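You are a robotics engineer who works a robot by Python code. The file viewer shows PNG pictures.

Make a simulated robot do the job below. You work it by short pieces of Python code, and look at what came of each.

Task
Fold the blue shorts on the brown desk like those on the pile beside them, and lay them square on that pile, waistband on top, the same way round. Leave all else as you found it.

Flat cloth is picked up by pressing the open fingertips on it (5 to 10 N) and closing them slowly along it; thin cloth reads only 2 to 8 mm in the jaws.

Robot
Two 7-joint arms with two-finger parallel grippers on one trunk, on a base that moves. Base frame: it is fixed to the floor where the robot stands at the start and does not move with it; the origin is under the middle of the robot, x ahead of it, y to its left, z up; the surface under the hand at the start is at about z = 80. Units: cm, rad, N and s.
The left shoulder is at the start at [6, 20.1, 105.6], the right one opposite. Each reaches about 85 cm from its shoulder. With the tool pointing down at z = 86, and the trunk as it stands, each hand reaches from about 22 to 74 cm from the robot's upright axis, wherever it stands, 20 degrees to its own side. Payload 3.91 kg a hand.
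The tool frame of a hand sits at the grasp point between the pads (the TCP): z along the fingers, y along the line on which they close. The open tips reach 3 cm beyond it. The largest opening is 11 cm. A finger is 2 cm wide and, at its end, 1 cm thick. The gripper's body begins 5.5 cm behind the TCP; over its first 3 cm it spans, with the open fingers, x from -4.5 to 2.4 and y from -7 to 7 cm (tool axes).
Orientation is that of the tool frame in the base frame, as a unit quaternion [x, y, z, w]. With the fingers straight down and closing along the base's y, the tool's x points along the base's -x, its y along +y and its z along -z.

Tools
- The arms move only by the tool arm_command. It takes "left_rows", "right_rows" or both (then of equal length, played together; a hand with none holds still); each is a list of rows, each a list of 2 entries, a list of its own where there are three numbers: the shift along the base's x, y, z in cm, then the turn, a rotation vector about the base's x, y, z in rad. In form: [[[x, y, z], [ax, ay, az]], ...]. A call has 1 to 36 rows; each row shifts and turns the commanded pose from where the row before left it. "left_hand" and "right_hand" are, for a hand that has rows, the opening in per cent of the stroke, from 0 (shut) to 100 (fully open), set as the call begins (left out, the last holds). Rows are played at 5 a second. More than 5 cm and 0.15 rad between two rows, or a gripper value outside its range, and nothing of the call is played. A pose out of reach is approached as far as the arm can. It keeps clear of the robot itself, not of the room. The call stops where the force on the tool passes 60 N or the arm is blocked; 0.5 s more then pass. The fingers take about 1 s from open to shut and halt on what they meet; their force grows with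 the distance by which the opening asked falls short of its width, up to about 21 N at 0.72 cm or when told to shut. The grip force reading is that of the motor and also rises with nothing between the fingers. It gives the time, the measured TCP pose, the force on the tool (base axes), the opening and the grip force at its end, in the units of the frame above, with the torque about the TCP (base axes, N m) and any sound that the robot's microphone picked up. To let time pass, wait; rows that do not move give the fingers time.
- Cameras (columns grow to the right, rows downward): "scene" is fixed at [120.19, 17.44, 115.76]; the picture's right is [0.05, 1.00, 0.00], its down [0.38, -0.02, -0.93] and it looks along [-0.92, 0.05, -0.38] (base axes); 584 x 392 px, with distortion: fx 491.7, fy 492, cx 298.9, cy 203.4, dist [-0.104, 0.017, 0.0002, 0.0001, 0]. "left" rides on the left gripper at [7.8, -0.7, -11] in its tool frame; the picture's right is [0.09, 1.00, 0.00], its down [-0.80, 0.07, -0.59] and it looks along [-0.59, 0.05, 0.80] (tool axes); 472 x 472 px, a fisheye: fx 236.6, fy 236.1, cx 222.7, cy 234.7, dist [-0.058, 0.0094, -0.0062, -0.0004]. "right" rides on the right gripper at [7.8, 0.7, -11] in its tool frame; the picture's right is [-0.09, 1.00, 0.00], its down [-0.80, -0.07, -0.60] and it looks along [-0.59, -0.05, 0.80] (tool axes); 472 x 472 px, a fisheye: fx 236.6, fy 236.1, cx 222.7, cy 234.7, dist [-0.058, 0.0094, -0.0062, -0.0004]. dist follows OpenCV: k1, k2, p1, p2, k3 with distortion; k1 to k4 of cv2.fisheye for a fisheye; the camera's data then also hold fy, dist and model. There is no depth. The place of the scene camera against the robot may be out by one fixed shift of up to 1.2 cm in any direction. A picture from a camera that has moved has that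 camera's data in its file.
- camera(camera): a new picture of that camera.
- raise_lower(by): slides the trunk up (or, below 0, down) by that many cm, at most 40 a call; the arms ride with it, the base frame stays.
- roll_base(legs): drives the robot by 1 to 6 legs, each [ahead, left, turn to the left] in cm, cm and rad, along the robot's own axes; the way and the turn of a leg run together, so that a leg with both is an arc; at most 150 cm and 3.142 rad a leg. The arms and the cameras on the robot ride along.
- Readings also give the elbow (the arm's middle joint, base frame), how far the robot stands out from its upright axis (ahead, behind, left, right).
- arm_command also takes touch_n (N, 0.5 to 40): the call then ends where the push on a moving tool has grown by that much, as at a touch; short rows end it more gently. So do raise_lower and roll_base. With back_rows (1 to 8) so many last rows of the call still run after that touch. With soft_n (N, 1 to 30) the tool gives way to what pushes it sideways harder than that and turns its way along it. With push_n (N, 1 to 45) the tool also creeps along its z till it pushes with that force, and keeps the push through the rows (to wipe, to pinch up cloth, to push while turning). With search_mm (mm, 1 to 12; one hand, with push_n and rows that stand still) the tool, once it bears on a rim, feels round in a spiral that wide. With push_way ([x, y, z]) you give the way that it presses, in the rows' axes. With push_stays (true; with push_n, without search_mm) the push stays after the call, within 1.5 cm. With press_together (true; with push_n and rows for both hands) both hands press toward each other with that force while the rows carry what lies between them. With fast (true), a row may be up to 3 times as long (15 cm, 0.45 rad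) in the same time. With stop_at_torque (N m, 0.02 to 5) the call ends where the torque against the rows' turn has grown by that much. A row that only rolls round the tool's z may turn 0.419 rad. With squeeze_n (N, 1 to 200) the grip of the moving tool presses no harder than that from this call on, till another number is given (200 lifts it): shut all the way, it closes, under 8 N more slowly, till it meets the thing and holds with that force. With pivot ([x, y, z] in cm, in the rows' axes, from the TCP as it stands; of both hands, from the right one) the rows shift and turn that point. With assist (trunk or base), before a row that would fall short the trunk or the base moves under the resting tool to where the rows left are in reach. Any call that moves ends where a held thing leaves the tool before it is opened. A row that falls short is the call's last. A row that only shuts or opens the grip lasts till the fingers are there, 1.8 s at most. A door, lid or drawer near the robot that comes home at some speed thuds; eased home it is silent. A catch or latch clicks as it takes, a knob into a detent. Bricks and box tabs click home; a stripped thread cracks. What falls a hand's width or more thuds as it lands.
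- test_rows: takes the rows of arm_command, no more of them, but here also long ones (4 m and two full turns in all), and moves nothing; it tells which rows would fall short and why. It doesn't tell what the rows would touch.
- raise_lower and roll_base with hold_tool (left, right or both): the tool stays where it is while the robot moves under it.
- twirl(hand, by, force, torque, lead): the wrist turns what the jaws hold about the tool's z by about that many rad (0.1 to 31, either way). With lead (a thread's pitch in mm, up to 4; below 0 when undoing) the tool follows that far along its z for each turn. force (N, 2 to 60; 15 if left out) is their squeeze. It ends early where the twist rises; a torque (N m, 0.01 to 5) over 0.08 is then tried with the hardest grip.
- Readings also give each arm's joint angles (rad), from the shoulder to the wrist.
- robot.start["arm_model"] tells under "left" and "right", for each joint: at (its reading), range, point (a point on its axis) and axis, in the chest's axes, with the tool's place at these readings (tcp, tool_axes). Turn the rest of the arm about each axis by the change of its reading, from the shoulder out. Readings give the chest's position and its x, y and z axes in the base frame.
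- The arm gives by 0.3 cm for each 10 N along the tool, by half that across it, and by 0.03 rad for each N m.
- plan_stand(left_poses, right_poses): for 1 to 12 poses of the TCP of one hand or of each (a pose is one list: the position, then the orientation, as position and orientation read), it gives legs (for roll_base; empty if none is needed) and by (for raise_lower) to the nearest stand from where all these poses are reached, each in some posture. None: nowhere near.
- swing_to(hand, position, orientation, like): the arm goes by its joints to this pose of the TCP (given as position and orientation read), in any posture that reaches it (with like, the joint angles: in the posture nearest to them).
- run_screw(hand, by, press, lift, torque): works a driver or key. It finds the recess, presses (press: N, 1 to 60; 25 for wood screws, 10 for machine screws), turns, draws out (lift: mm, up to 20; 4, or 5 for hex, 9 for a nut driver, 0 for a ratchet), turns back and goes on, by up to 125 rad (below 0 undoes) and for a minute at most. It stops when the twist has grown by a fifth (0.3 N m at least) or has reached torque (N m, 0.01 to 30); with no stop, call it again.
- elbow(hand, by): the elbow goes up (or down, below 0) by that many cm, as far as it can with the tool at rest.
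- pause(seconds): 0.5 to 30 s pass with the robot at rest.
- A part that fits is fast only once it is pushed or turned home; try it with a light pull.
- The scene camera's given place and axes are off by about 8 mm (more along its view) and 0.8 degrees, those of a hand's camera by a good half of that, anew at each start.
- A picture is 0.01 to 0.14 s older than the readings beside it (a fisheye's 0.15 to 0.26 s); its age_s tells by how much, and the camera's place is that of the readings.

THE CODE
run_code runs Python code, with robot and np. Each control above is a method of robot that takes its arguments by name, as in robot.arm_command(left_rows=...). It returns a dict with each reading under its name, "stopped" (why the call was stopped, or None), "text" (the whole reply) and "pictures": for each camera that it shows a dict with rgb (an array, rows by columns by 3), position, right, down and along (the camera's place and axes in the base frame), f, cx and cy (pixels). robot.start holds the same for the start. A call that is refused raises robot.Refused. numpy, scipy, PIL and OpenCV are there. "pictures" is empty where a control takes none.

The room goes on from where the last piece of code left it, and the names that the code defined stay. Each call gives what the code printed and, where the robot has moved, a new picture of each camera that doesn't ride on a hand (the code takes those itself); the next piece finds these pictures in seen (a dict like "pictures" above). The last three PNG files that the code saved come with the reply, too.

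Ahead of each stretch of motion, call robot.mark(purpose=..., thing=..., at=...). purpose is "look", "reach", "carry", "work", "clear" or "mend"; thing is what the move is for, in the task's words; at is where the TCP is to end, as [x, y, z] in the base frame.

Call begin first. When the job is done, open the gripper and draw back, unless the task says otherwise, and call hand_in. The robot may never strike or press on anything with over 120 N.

Request:
begin()

```text
The code runs in /workdir/runs/start0.
time_s: 0.0
left_position: [34.98, 46.92, 93.55]
left_orientation: [-0.001, 1.0, -0.001, -0.001]
left_ft_force: [0.0, 0.0, 0.0]
left_torque: [0.0, 0.0, 0.0]
left_width: 11.0
left_grasp_force: 0.0
left_joint angles: [0.548, 0.276, -0.129, 1.81, -0.316, 0.862, -0.483]
left_elbow: [13.9, 35.8, 134.51]
right_position: [44.52, -0.58, 93.53]
right_orientation: [0.0, 1.0, -0.001, -0.001]
right_ft_force: [0.0, 0.0, 0.0]
right_torque: [0.0, 0.0, 0.0]
right_width: 11.0
right_grasp_force: 0.1
right_joint angles: [-0.696, 0.771, -0.272, 1.663, -0.155, 0.899, 0.59]
right_elbow: [24.1, -14.3, 133.6]
trunk travel left (down, up): [-50.0, 9.0]
robot x, y, heading: [-0.18, 0.05, 0.002]
stands out: [50.0, 29.0, 54.0, 30.0]
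chest position: [0.18, 0.12, 105.58]
chest axes: [[1.0, 0.0, -0.0017], [0.0, 1.0, -0.0012], [0.0017, 0.0012, 1.0]]
at 0 s; pictures: scene
```

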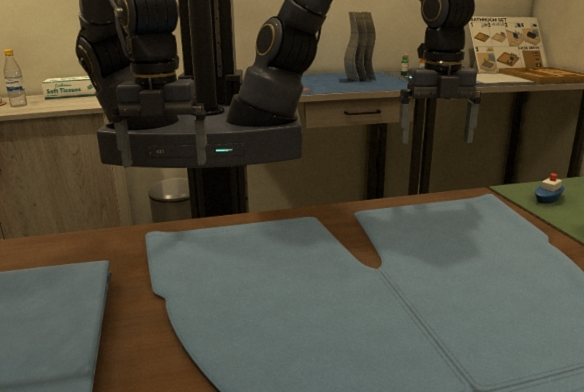

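```python
from PIL import Image
import cv2
print(robot.start.keys())
def save(p,name,scale=2):
    im=Image.fromarray(p['rgb']); im=im.resize((im.width*scale,im.height*scale),Image.LANCZOS); im.save(name)
P={}
for c in ['scene','left','right']:
    r=robot.camera(camera=c)
    p=r['pictures'][c]; P[c]=p
    print(c,{k:v for k,v in p.items() if k!='rgb'})
    save(p,c+'.png')
print(robot.start['arm_model'])
```

```text
dict_keys(['stopped', 'text', 'time_s', 'left_position', 'left_orientation', 'left_ft_force', 'left_torque', 'left_width', 'left_grasp_force', 'left_joint angles', 'left_elbow', 'right_position', 'right_orientation', 'right_ft_force', 'right_torque', 'right_width', 'right_grasp_force', 'right_joint angles', 'right_elbow', 'trunk travel left (down, up)', 'robot x, y, heading', 'stands out', 'chest position', 'chest axes', 'pictures', 'arm_model'])
scene {'position': array([120.19,  17.44, 115.76]), 'right': array([0.0521, 0.9986, 0.    ]), 'down': array([ 0.3777, -0.0197, -0.9257]), 'along': array([-0.9245,  0.0483, -0.3782]), 'f': 491.7, 'cx': 298.9, 'cy': 203.4, 'fy': 492.0, 'dist': array([-1.04e-01,  1.70e-02,  2.00e-04,  1.00e-04,  0.00e+00]), 'model': 'radial', 'age_s': 0.101}
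left {'position': array([ 27.17,  46.2 , 104.47]), 'right': array([-0.0887,  0.996 , -0.0028]), 'down': array([0.8019, 0.0731, 0.5931]), 'along': array([ 0.591 ,  0.0505, -0.8051]), 'f': 236.6, 'cx': 222.7, 'cy': 234.7, 'fy': 236.1, 'dist': array([-0.058 ,  0.0094, -0.0062, -0.0004]), 'model': 'fisheye', 'age_s': 0.194}
right {'position': array([ 36.72,   0.26, 104.51]), 'right': array([ 0.0876,  0.9962, -0.0028]), 'down': array([ 0.8016, -0.0688,  0.594 ]), 'along': array([ 0.5915, -0.0543, -0.8045]), 'f': 236.6, 'cx': 222.7, 'cy': 234.7, 'fy': 236.1, 'dist': array([-0.058 ,  0.0094, -0.0062, -0.0004]), 'model': 'fisheye', 'age_s': 0.206}
{'left': {'at': [0.54716, 0.27629, -0.12881, 1.80991, -0.31503, 0.86167, -0.48328], 'range': [[-2.25147, 2.25147], [-1.46608, 2.05949], [-2.56563, 2.56563], [0.03491, 2.6529], [-2.86234, 2.86234], [-2.00713, 2.00713], [-3.00197, 3.00197]], 'point': [[5.85, 14.52, -15.07], [5.82, 20.02, 0.06], [8.17, 24.71, 8.74], [13.65, 35.64, 28.99], [20.36, 39.18, 22.5], [34.63, 46.69, 8.72], [34.65, 46.69, 1.72]], 'axis': [[-0.0016, 0.3418, 0.9398], [-0.5199, 0.8025, -0.2928], [-0.2315, -0.4622, -0.856], [-0.6211, 0.7475, -0.2356], [-0.6727, -0.3541, 0.6497], [-0.4659, 0.8848, -0.0001], [-0.0018, -0.0008, 1.0]], 'slides': [False, False, False, False, False, False, False], 'tcp': [34.67, 46.71, -11.78], 'tool_axes': [[-1.0, -0.0013, -0.0018], [-0.0013, 1.0, 0.0008], [0.0018, 0.0008, -1.0]]}, 'right': {'at': [-0.69639, 0.77091, -0.27175, 1.66278, -0.15499, 0.89815, 0.58975], 'range': [[-2.25147, 2.25147], [-1.46608, 2.05949], [-2.56563, 2.56563], [0.03491, 2.6529], [-2.86234, 2.86234], [-2.00713, 2.00713], [-3.00197, 3.00197]], 'point': [[5.85, -14.73, -15.1], [5.82, -20.26, 0.01], [11.23, -18.51, 8.41], [23.85, -14.42, 28.0], [30.35, -10.06, 21.8],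 [44.16, -0.82, 8.62], [44.18, -0.81, 1.62]], 'axis': [[0.0016, 0.344, -0.939], [-0.6419, 0.7203, 0.2628], [0.5332, 0.173, 0.8281], [-0.4705, 0.8742, 0.1203], [0.6512, 0.436, -0.6213], [-0.5567, 0.8307, -0.0006], [0.0023, 0.0008, -1.0]], 'slides': [False, False, False, False, False, False, False], 'tcp': [44.21, -0.8, -11.88], 'tool_axes': [[-1.0, -0.0007, -0.0023], [-0.0007, 1.0, 0.0008], [0.0023, 0.0008, -1.0]]}}
at 0 s; pictures: scene.png, left.png, right.png
```

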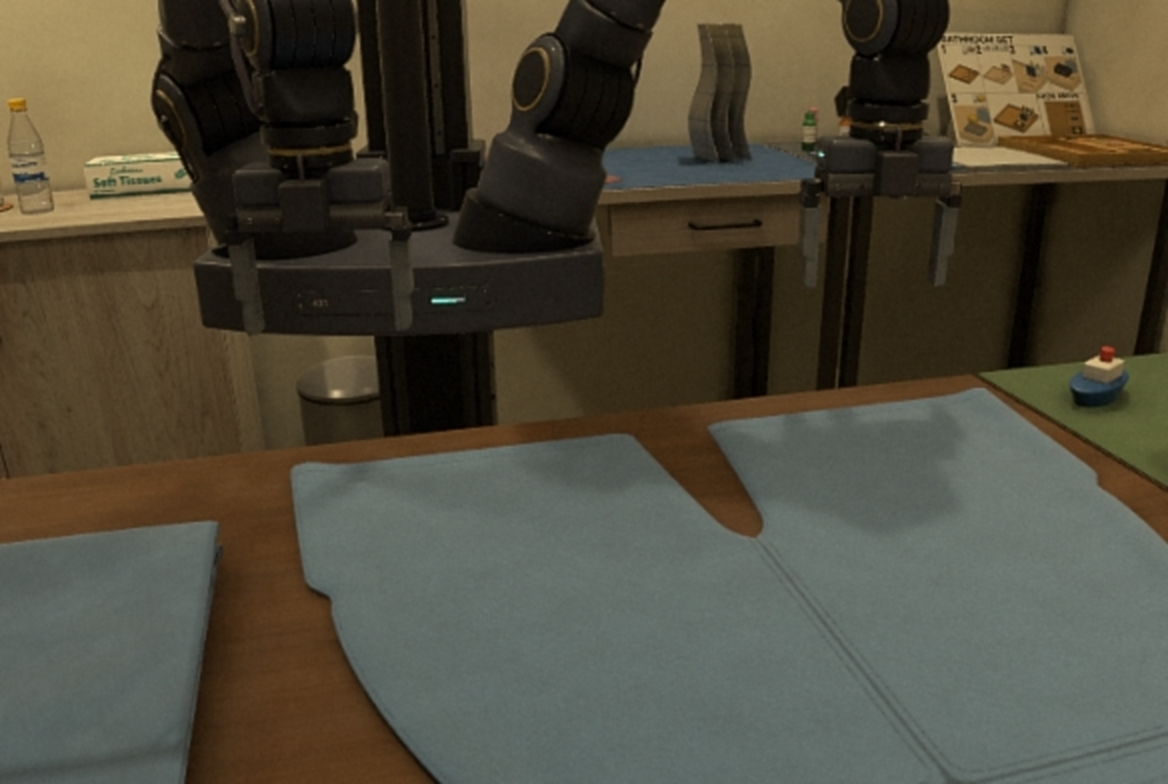

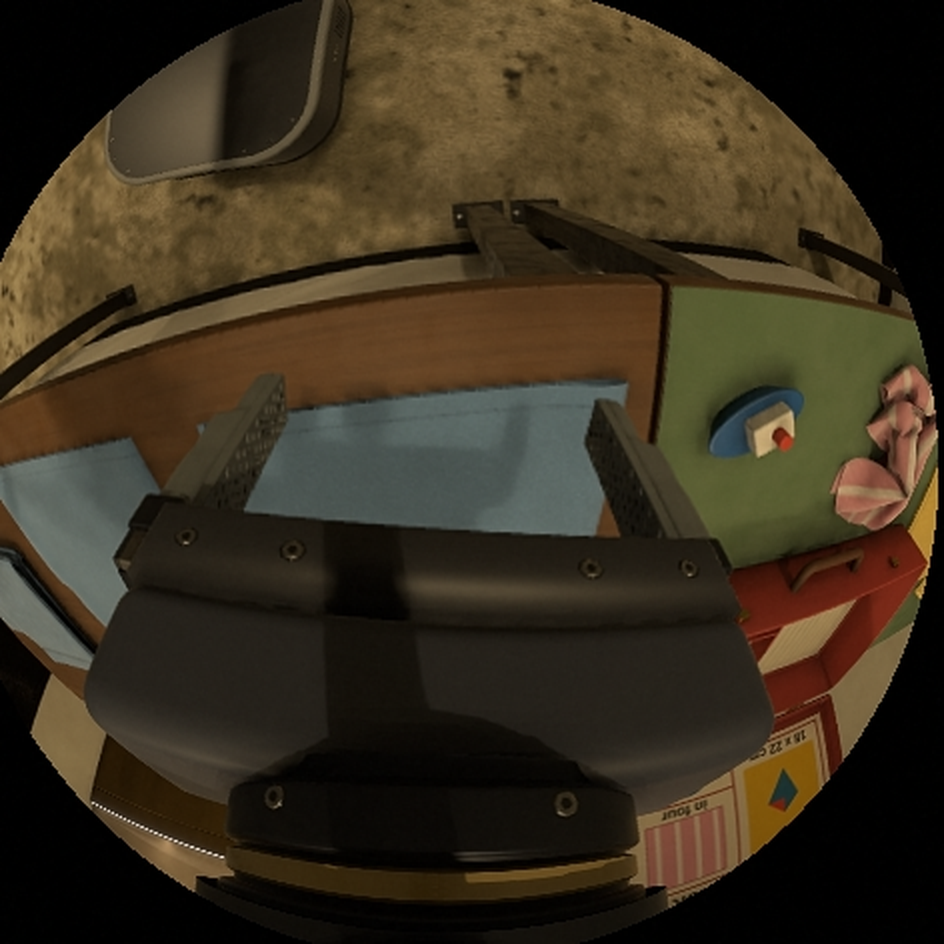

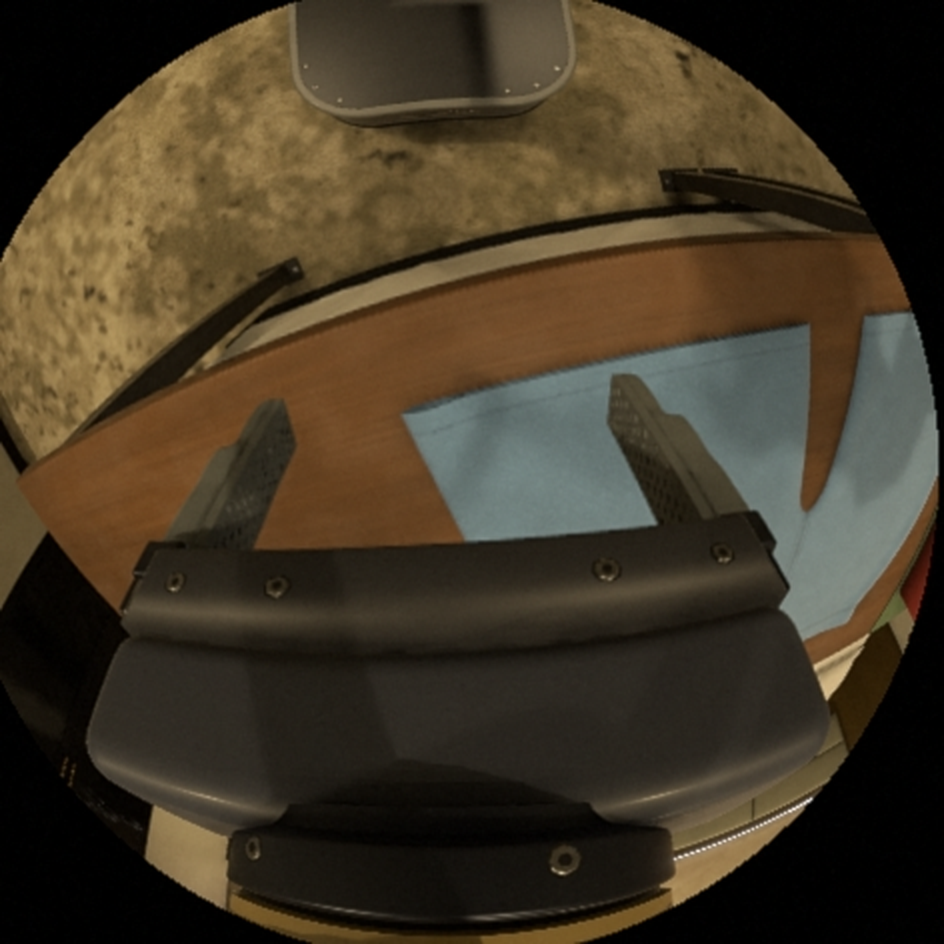

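```python
def proj(p,X):
    X=np.asarray(X,float); sh=X.shape[:-1]; D=X.reshape(-1,3)-np.array(p['position'])
    x=D@np.array(p['right']); y=D@np.array(p['down']); z=D@np.array(p['along'])
    k=p['dist']
    if p['model']=='fisheye':
        r=np.hypot(x,y); th=np.arctan2(r,z)
        td=th*(1+k[0]*th**2+k[1]*th**4+k[2]*th**6+k[3]*th**8)
        u=td*x/np.maximum(r,1e-9); v=td*y/np.maximum(r,1e-9); ok=th<1.35
    else:
        a=x/z;b=y/z;r2=a*a+b*b; g=1+k[0]*r2+k[1]*r2**2+k[4]*r2**3
        u=a*g+2*k[2]*a*b+k[3]*(r2+2*a*a); v=b*g+k[2]*(r2+2*b*b)+2*k[3]*a*b; ok=(z>0)&(r2<1.2)
    U=np.stack([u*p['f']+p['cx'],v*p['fy']+p['cy']],-1); U[~ok]=-1000
    return U.reshape(sh+(2,))
def ray(p,u,v):
    K=np.array([[p['f'],0,p['cx']],[0,p['fy'],p['cy']],[0,0,1]])
    if p['model']=='fisheye':
        a=(u-p['cx'])/p['f'];b=(v-p['cy'])/p['fy'];td=np.hypot(a,b);k=p['dist'];th=td
        for i in range(40): th=td/(1+k[0]*th**2+k[1]*th**4+k[2]*th**6+k[3]*th**8)
        d=np.array([np.sin(th)*a/td,np.sin(th)*b/td,np.cos(th)])
    else:
        n=cv2.undistortPoints(np.array([[[u,v]]],float),K,np.array(p['dist']))[0,0]; d=np.array([n[0],n[1],1])
    d=d[0]*np.array(p['right'])+d[1]*np.array(p['down'])+d[2]*np.array(p['along']); return d/np.linalg.norm(d)
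def hit(p,u,v,z=80):
    d=ray(p,u,v); o=np.array(p['position']); return o+d*(z-o[2])/d[2]
def ortho(p,name=None,z=80,xr=(20,110),yr=(-50,70),s=9,grid=True,gain=1.4):
    # up = +x, left = +y
    xs=xr[1]-np.arange(int((xr[1]-xr[0])*s))/s; ys=yr[1]-np.arange(int((yr[1]-yr[0])*s))/s
    X,Y=np.meshgrid(xs,ys,indexing='ij'); U=proj(p,np.stack([X,Y,np.full_like(X,z)],-1)).astype(np.float32)
    im=cv2.remap(p['rgb'],U[...,0],U[...,1],cv2.INTER_CUBIC)
    im=np.clip(im.astype(float)*gain,0,255).astype(np.uint8)
    if grid:
        for x in range(int(np.ceil(xr[0]/10))*10,int(xr[1])+1,10):
            r=int((xr[1]-x)*s); cv2.putText(im,str(x),(2,r-2),0,0.45,(255,255,0),1)
            for y in range(int(np.ceil(yr[0]/10))*10,int(yr[1])+1,10):
                c=int((yr[1]-y)*s); cv2.drawMarker(im,(c,r),(255,255,0),cv2.MARKER_CROSS,7,1)
        for y in range(int(np.ceil(yr[0]/10))*10,int(yr[1])+1,10):
            c=int((yr[1]-y)*s); cv2.putText(im,str(y),(c+2,14),0,0.45,(255,255,0),1)
    if name: Image.fromarray(im).save(name)
    return im
for c in P: ortho(P[c],'o_'+c+'.png')
```

```text
at 0 s; pictures: o_scene.png, o_left.png, o_right.png
```

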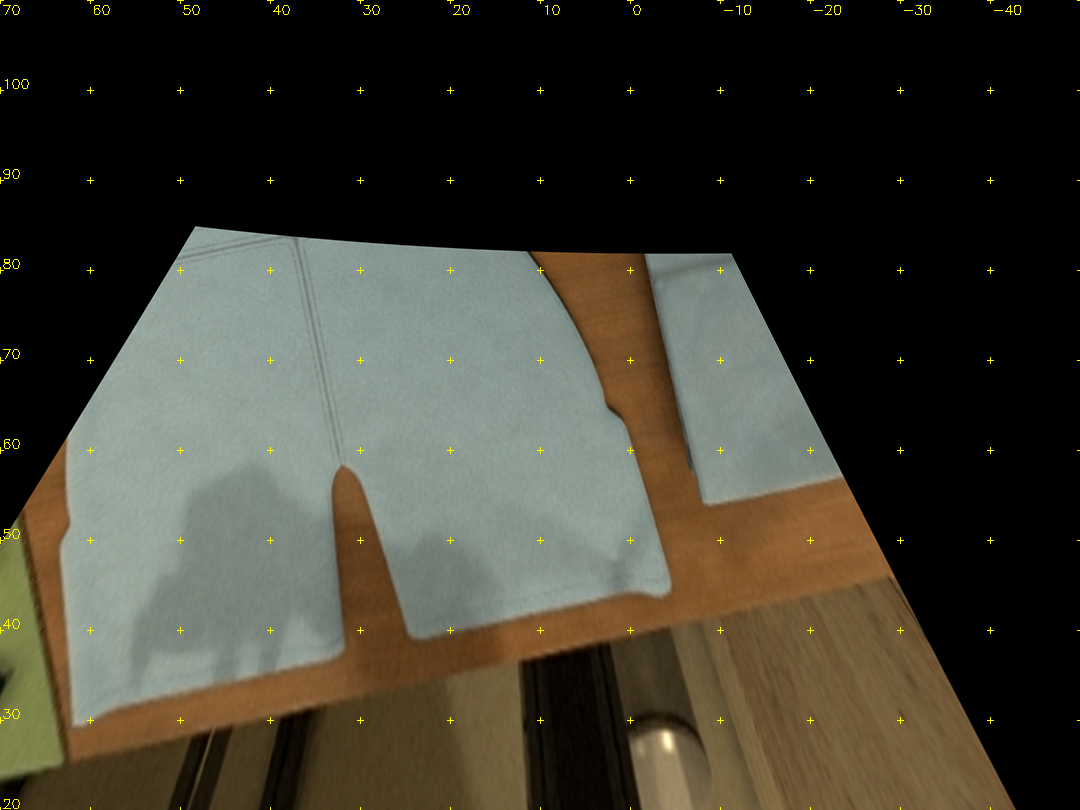

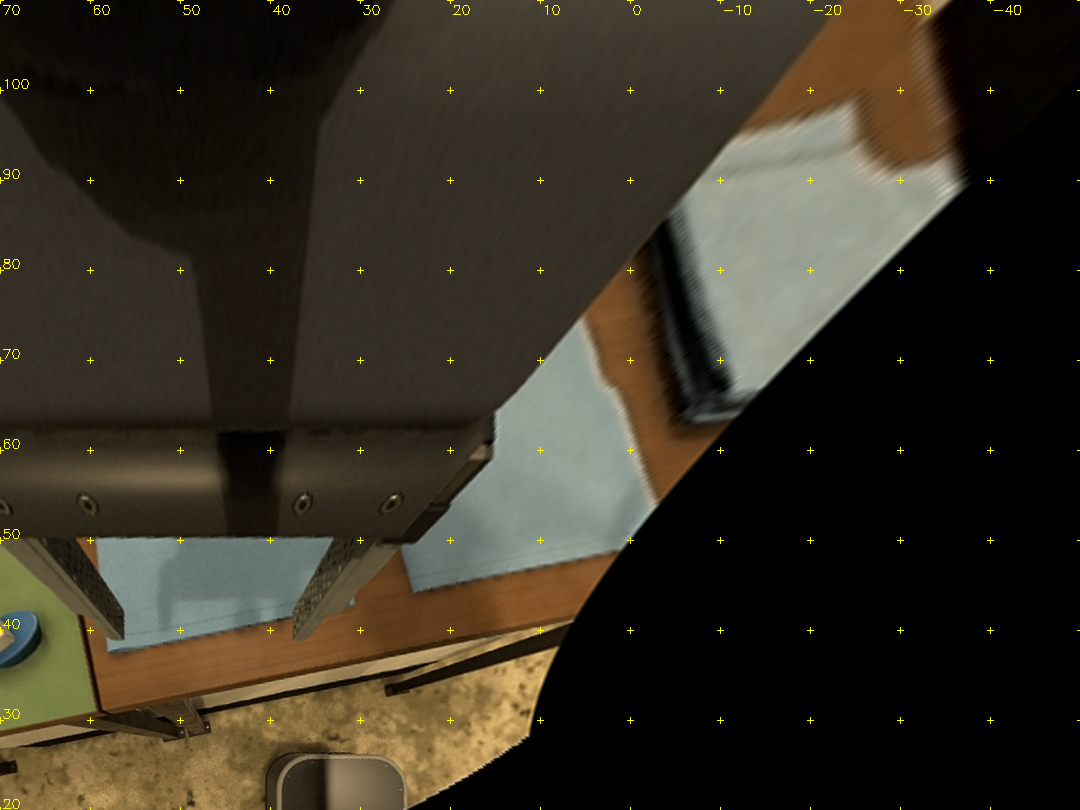

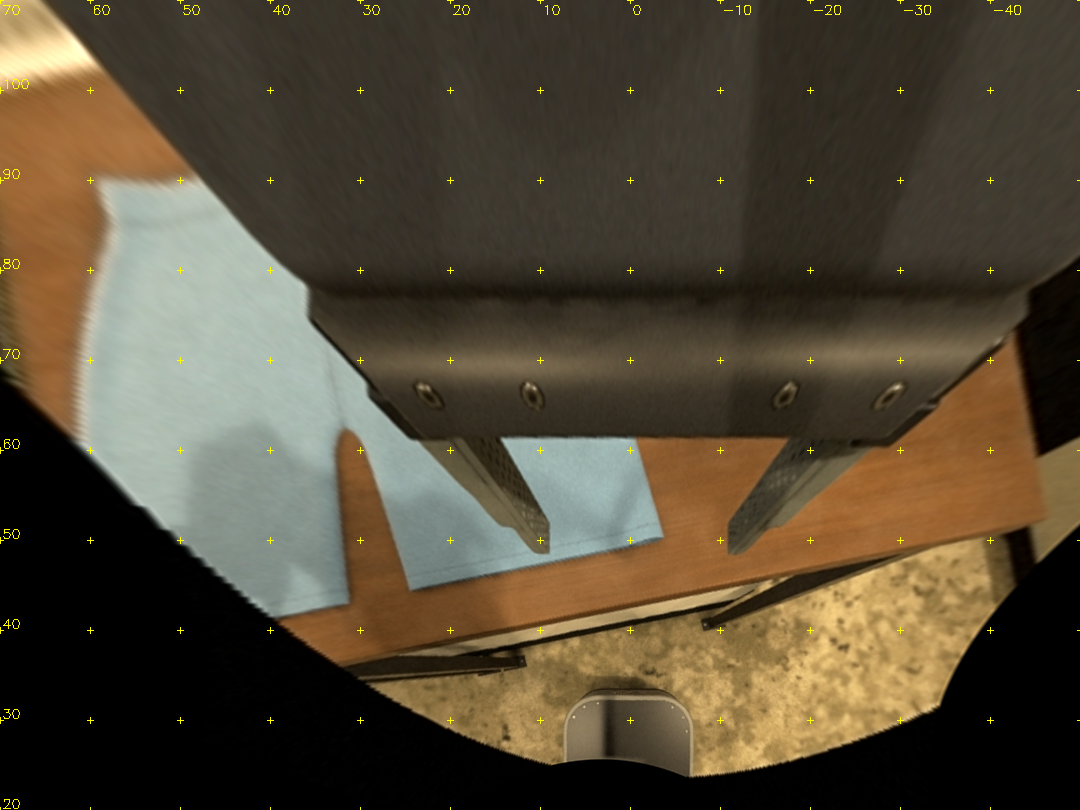

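```python
def crop(p,box,name,scale=6,gain=1.5):
    im=Image.fromarray(np.clip(p['rgb']*float(gain),0,255).astype(np.uint8)).crop(box); im=im.resize((im.width*scale,im.height*scale),Image.BICUBIC); im.save(name)
crop(P['scene'],(0,220,200,392),'c1.png',5)
crop(P['left'],(0,200,120,400),'c2.png',5)
def tri(obs):
    A=np.zeros((3,3));b=np.zeros(3)
    for p,u,v in obs:
        d=ray(p,u,v);M=np.eye(3)-np.outer(d,d);A+=M;b+=M@np.array(p['position'])
    X=np.linalg.solve(A,b); return X,[np.round(proj(p,X)-[u,v],1) for p,u,v in obs]
print(tri([(P['left'],66,218.5),(P['right'],404.5,161.5)]))
print(tri([(P['left'],99,212),(P['right'],431.5,157.5)]))
# chest plate in scene picture
for u,v in [(100,130),(100,165),(301,125),(301,158),(200,168)]:
    d=ray(P['scene'],u,v);o=P['scene']['position']
    print((u,v),[np.round(o+d*(x-o[0])/d[0],1) for x in (5,15)])
for n,(u,v) in dict(lf=(406,143),lf2=(470,142),rf=(127,166),rf2=(202,165)).items():
    d=ray(P['scene'],u,v);o=P['scene']['position'];x=35 if n[0]=='l' else 44.5
    print(n,np.round(o+d*(x-o[0])/d[0],1))
for u,v in [(150,45),(287,45),(200,63)]: print(hit(P['right'],u,v,0),hit(P['right'],u,v,20))
```

```text
(array([44.30375716, 24.38186244, 80.09140937]), [array([0.1, 0.6]), array([-0.1, -0.6])])
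(array([42.85827876, 30.92714679, 80.17339876]), [array([0.1, 0.7]), array([-0.1, -0.6])])
(100, 130) [array([  5. , -24. ,  88.5]), array([ 15. , -20.4,  90.9])]
(100, 165) [array([  5. , -25.2,  79.8]), array([ 15. , -21.5,  82.9])]
(301, 125) [array([ 5. , 24. , 88.8]), array([15. , 23.4, 91.2])]
(301, 158) [array([ 5. , 24. , 80.6]), array([15. , 23.4, 83.7])]
(200, 168) [array([ 5. , -0.8, 78.5]), array([15. ,  0.8, 81.7])]
lf [35.  41.4 92.3]
lf2 [35.  53.5 92.5]
rf [44.5 -6.2 91.9]
rf2 [44.5  5.8 91.8]
[  9.4810442  -29.07907869   0.        ] [ 14.69374266 -23.4644813   20.        ]
[15.4412397  29.38284298  0.        ] [19.51334003 23.80962645 20.        ]
[23.6184418 -8.4176488  0.       ] [26.12567713 -6.75701368 20.        ]
at 0 s; pictures: c1.png, c2.png
```

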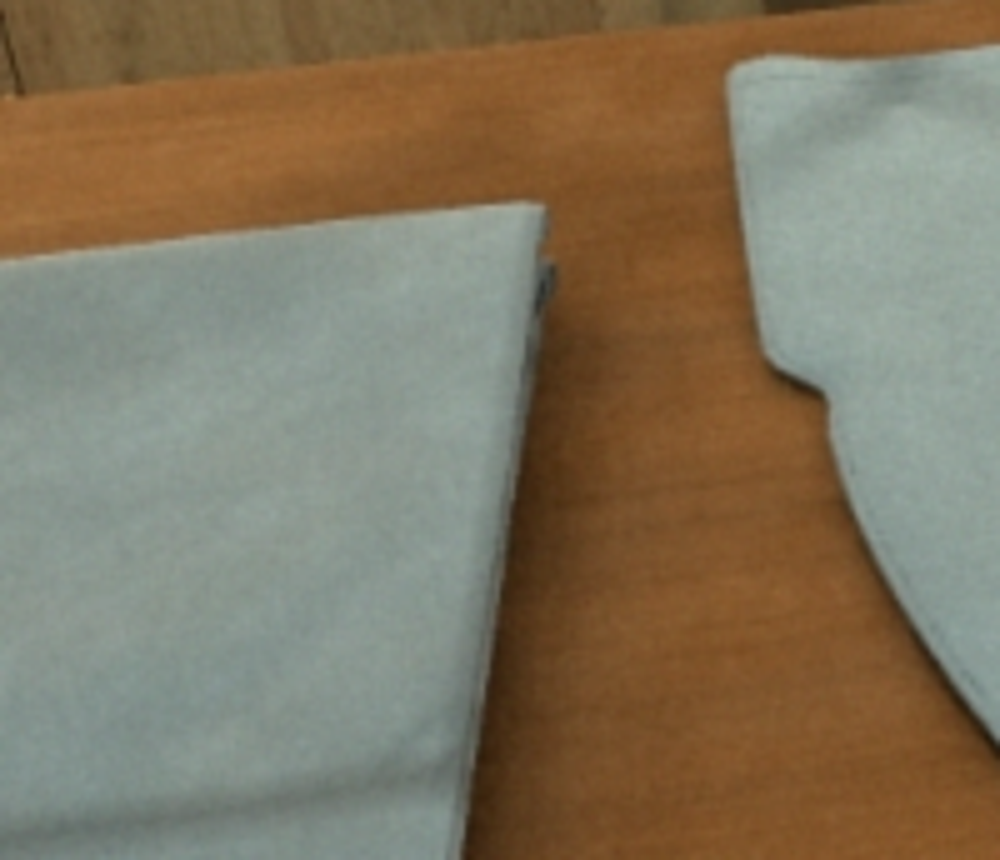

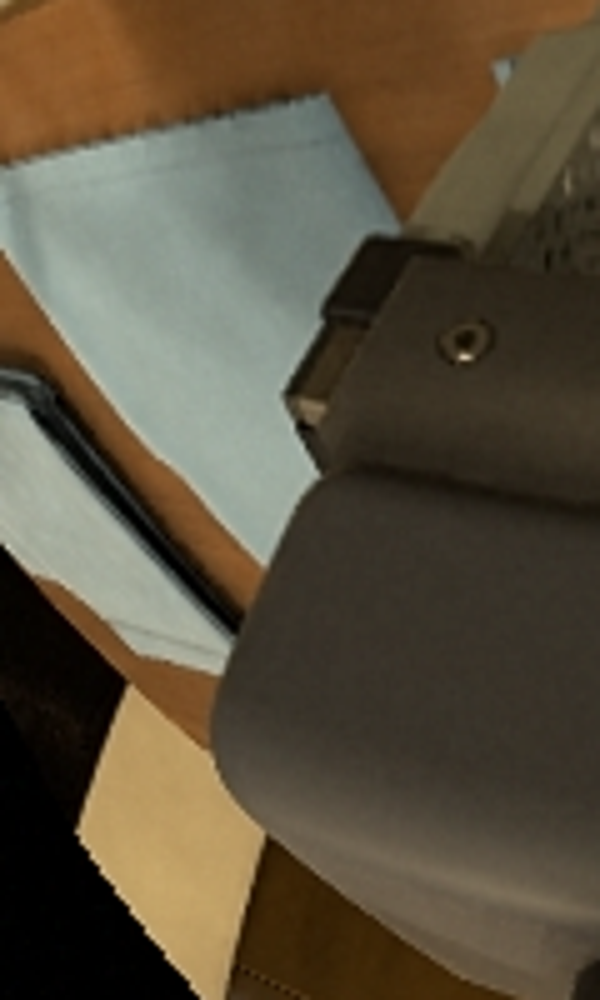

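```python
from scipy.spatial.transform import Rotation as Rot
S=robot.camera(camera='scene')
print(S.keys())
cur={h:(np.array(robot.start[h+'_position'],float),Rot.from_quat(robot.start[h+'_orientation'])) for h in ('left','right')}
DOWN=Rot.from_quat([0,1,0,0])
def ori(yaw=0,pitch=0,roll=0):
    # degrees; pitch>0: fingers lean ahead; roll>0: fingers lean to the left
    return Rot.from_euler('z',yaw,degrees=True)*Rot.from_euler('x',roll,degrees=True)*Rot.from_euler('y',-pitch,degrees=True)*DOWN
def upd(r):
    global last
    last=r
    for h in ('left','right'):
        if h+'_position' in r: cur[h]=(np.array(r[h+'_position'],float),Rot.from_quat(r[h+'_orientation']))
    return r
def rows_from(poses,start):
    out=[];p,R=start
    for q,Q in poses:
        out.append([[float(a) for a in (np.array(q)-p)],[float(a) for a in (Q*R.inv()).as_rotvec()]]);p,R=np.array(q,float),Q
    return out
def line(a,b,n,ease=True):
    rv=(b[1]*a[1].inv()).as_rotvec();out=[]
    for i in range(1,n+1):
        t=i/n
        if ease: t=0.5*t+0.5*(3*t*t-2*t**3)
        out.append((a[0]+(np.array(b[0])-a[0])*t,Rot.from_rotvec(rv*t)*a[1]))
    return out
def show(r,keys=('position','ft_force','width','grasp_force')):
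    print('t',r.get('time_s'),'stopped',r['stopped'])
    for h in ('left','right'):
        print(h,{k:r.get(h+'_'+k) for k in keys})
def snap(c):
    p=robot.camera(camera=c)['pictures'][c];P[c]=p;return p
lookR=(np.array([56.,-2,116]),ori(0,18))
rr=rows_from(line(cur['right'],lookR,9),cur['right'])
print(robot.test_rows(right_rows=rr)['text'])
```

```text
dict_keys(['stopped', 'text', 'taken', 'pictures'])
every row is in reach
at 0 s; pictures: scene
```

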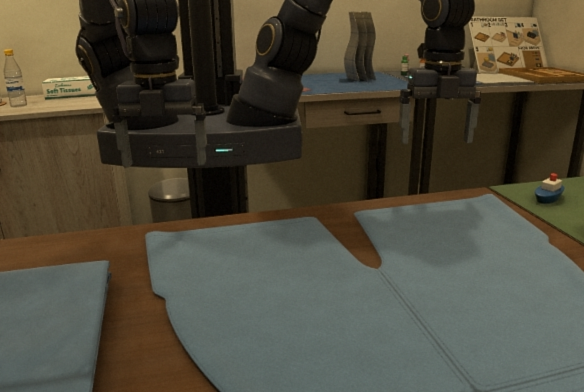

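```python
lookR=(np.array([61.,-3,113]),ori(0,14))
rr=rows_from(line(cur['right'],lookR,9),cur['right'])
print(robot.test_rows(right_rows=rr)['text'])
robot.mark(purpose='look',thing='the pile and the blue shorts',at=list(lookR[0]))
r=upd(robot.arm_command(right_rows=rr));show(r)
p=snap('right');L1=p
save(p,'right.png');ortho(p,'o_right.png',xr=(30,120))
```

```text
every row is in reach
t 3.0 stopped None
left {'position': [34.97, 46.92, 93.55], 'ft_force': [0.2, 0.0, -0.3], 'width': 11.0, 'grasp_force': 0.1}
right {'position': [60.92, -3.13, 113.09], 'ft_force': [0.0, 0.0, -0.4], 'width': 11.0, 'grasp_force': 0.1}
at 3 s; pictures: scene, right.png, o_right.png
```

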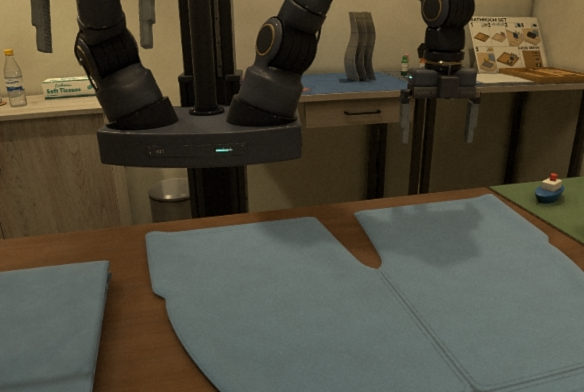

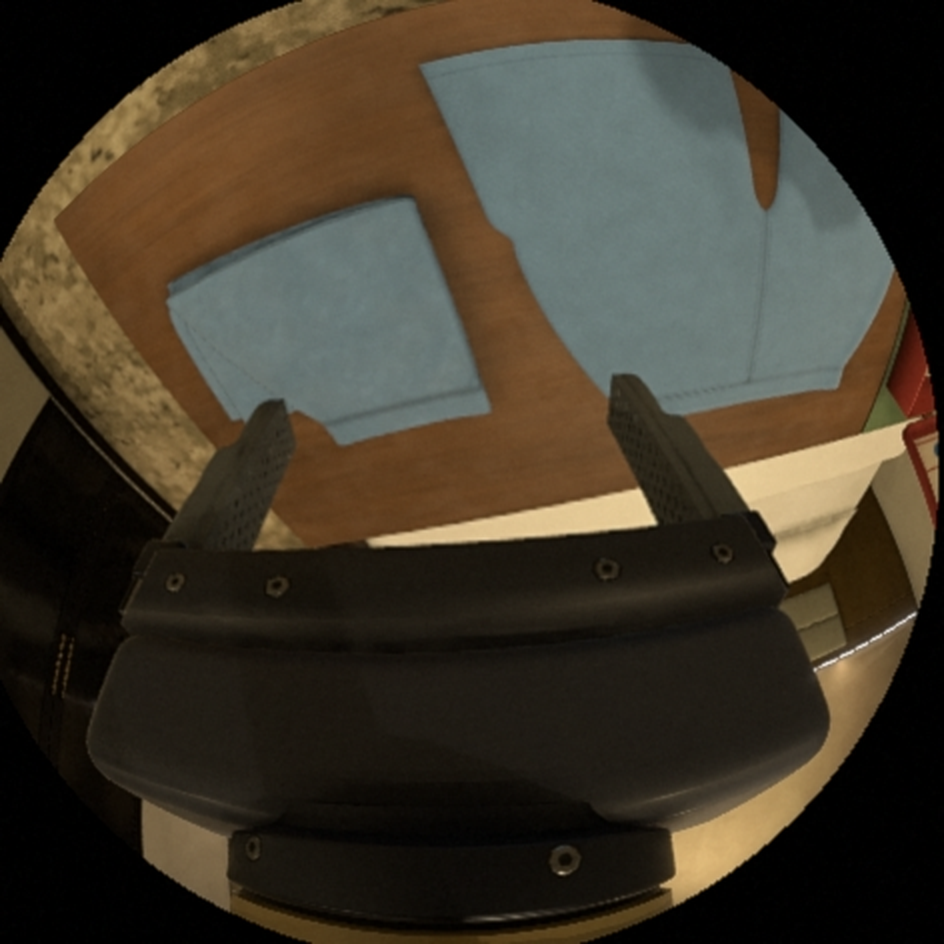

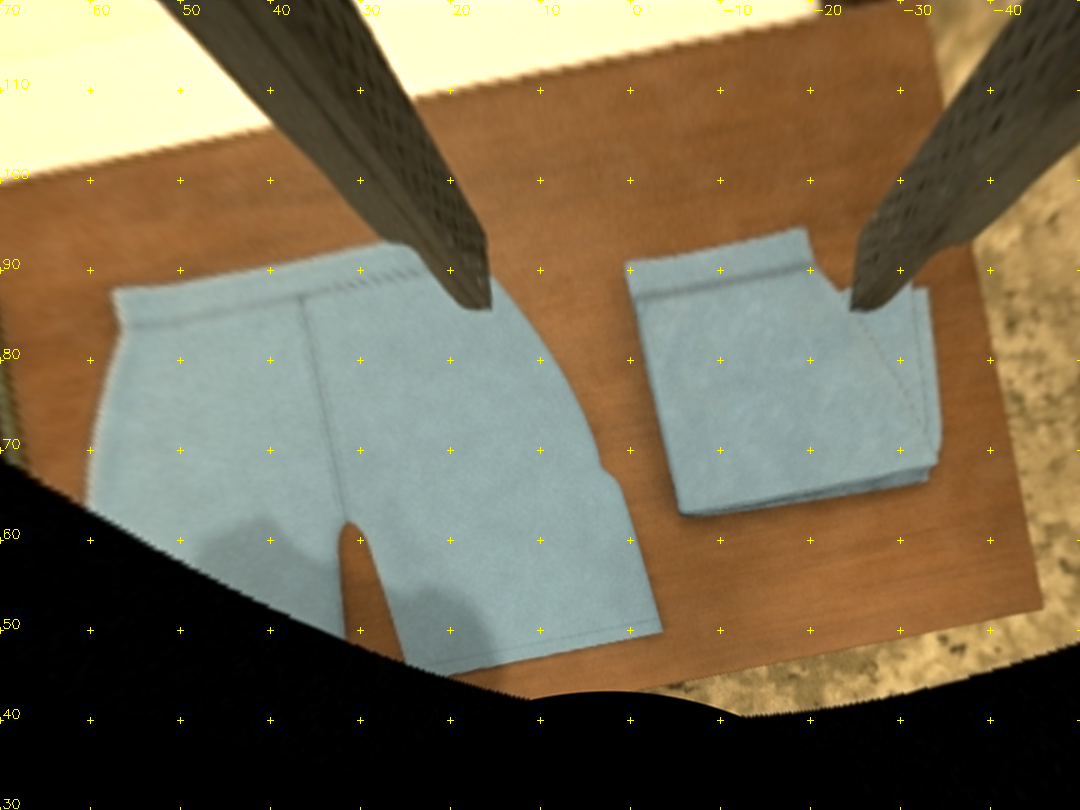

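```python
def snapavg(c,n=6):
    ps=[robot.camera(camera=c)['pictures'][c] for i in range(n)]
    p=dict(ps[-1]);p['rgb']=np.mean([q['rgb'].astype(float) for q in ps],0).round().astype(np.uint8);P[c]=p;return p
L1=snapavg('right',10)
P0=dict(robot.start['pictures']); 
TH=np.radians(11.3)
def uv(X): X=np.asarray(X,float); return np.array([X[0]*np.cos(TH)+X[1]*np.sin(TH),-X[0]*np.sin(TH)+X[1]*np.cos(TH),X[2]])
def xy(u,v,z=80): return np.array([u*np.cos(TH)-v*np.sin(TH),u*np.sin(TH)+v*np.cos(TH),z])
def dortho(p,name=None,z=80,ur=(38,112),vr=(-60,60),s=9,gain=1.4,step=10,pts=(),lo=0):
    us=ur[1]-np.arange(int((ur[1]-ur[0])*s))/s; vs=vr[1]-np.arange(int((vr[1]-vr[0])*s))/s
    U_,V_=np.meshgrid(us,vs,indexing='ij')
    X=np.stack([U_*np.cos(TH)-V_*np.sin(TH),U_*np.sin(TH)+V_*np.cos(TH),np.full_like(U_,z)],-1)
    U=proj(p,X).astype(np.float32)
    im=cv2.remap(p['rgb'],U[...,0],U[...,1],cv2.INTER_CUBIC)
    im=np.clip((im.astype(float)-lo)*gain,0,255).astype(np.uint8)
    if step:
        for u in range(int(np.ceil(ur[0]/step))*step,int(ur[1])+1,step):
            r=int((ur[1]-u)*s); cv2.putText(im,str(u),(2,r-2),0,0.45,(255,255,0),1)
            for v in range(int(np.ceil(vr[0]/step))*step,int(vr[1])+1,step):
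                cv2.drawMarker(im,(int((vr[1]-v)*s),r),(255,255,0),cv2.MARKER_CROSS,7,1)
        for v in range(int(np.ceil(vr[0]/step))*step,int(vr[1])+1,step):
            cv2.putText(im,str(v),(int((vr[1]-v)*s)+2,14),0,0.45,(255,255,0),1)
    for u,v in pts: cv2.circle(im,(int((vr[1]-v)*s),int((ur[1]-u)*s)),3,(255,0,0),-1)
    if name: Image.fromarray(im).save(name)
    return im
dortho(L1,'d1.png',s=10)
dortho(L1,'d2.png',z=82.5,ur=(52,94),vr=(-55,-10),s=22,step=5,gain=2.4,lo=40)
crop(L1,(70,85,260,235),'c1.png',6,1.7)
```

```text
at 3 s; pictures: d1.png, d2.png, c1.png
```

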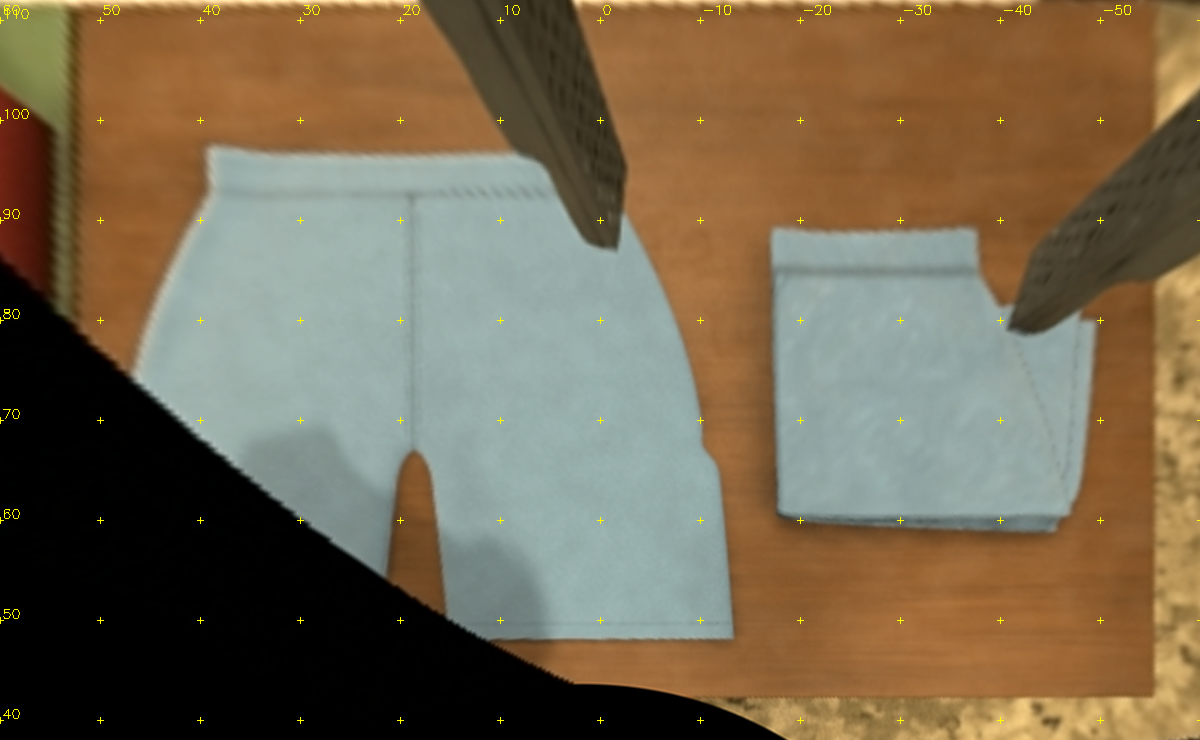

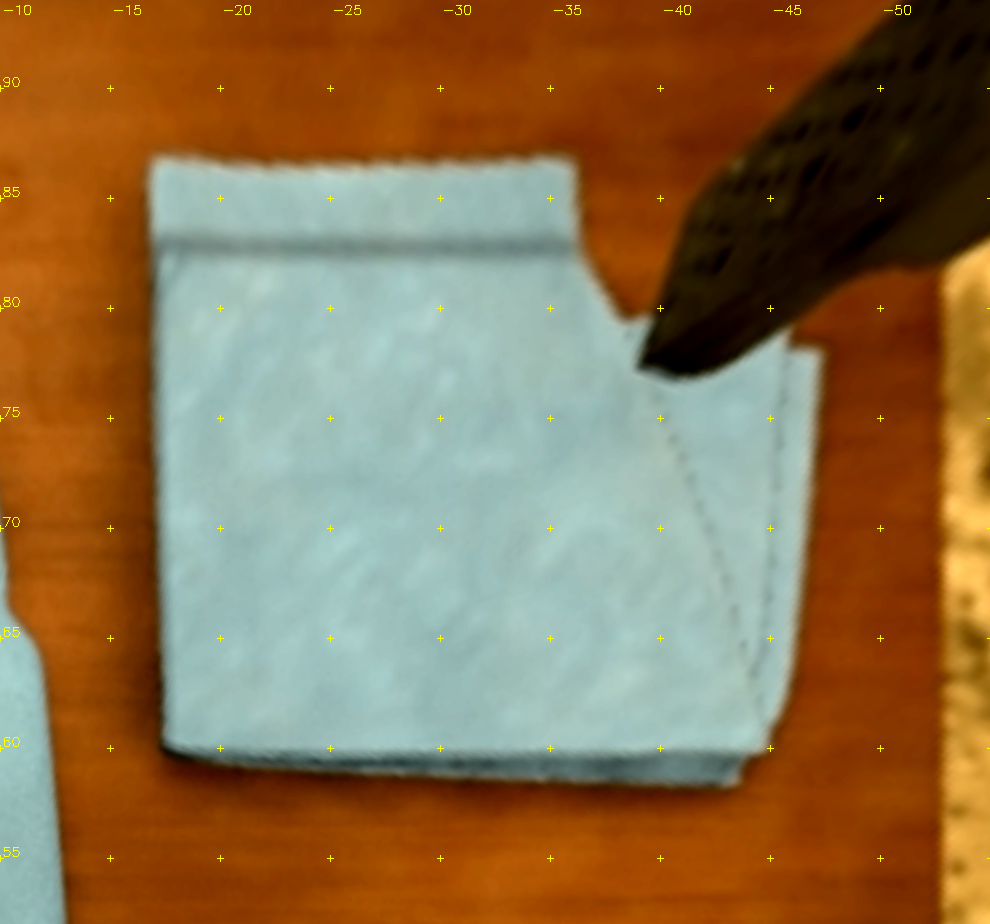

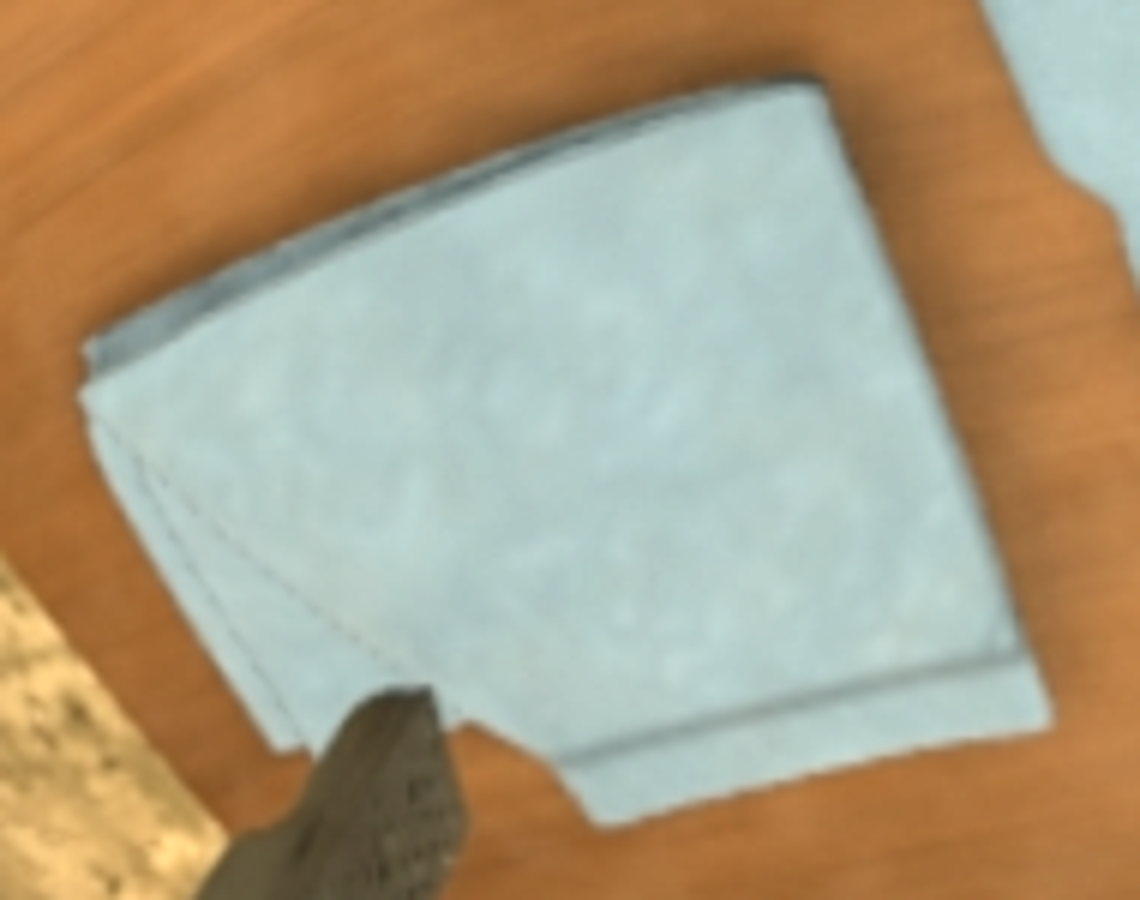

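```python
from scipy.optimize import least_squares
SL=robot.start['pictures']
print(SL.keys())
Lst=snapavg('left',6); Sc=snapavg('scene',6)
for nm,o in dict(waist=[(Lst,28.0,331.0),(L1,170.8,222.5)],near=[(Lst,7,281.6),(L1,207,99.2)]).items():
    X,e=tri(o);print(nm,uv(X).round(1),e)
crop(Sc,(292,170,584,392),'c1.png',4)
crop(Lst,(230,120,472,360),'c2.png',4)
dortho(Lst,'d1.png',ur=(38,66),vr=(20,70),s=20,step=5)
```

```text
dict_keys(['scene', 'right', 'left'])
waist [ 87.4 -36.   82. ] [array([-0. , -0.1]), array([0.1, 0.1])]
near [ 60.6 -17.3  82.1] [array([-0.5, -0.8]), array([0.9, 1.1])]
at 3 s; pictures: c1.png, c2.png, d1.png
```

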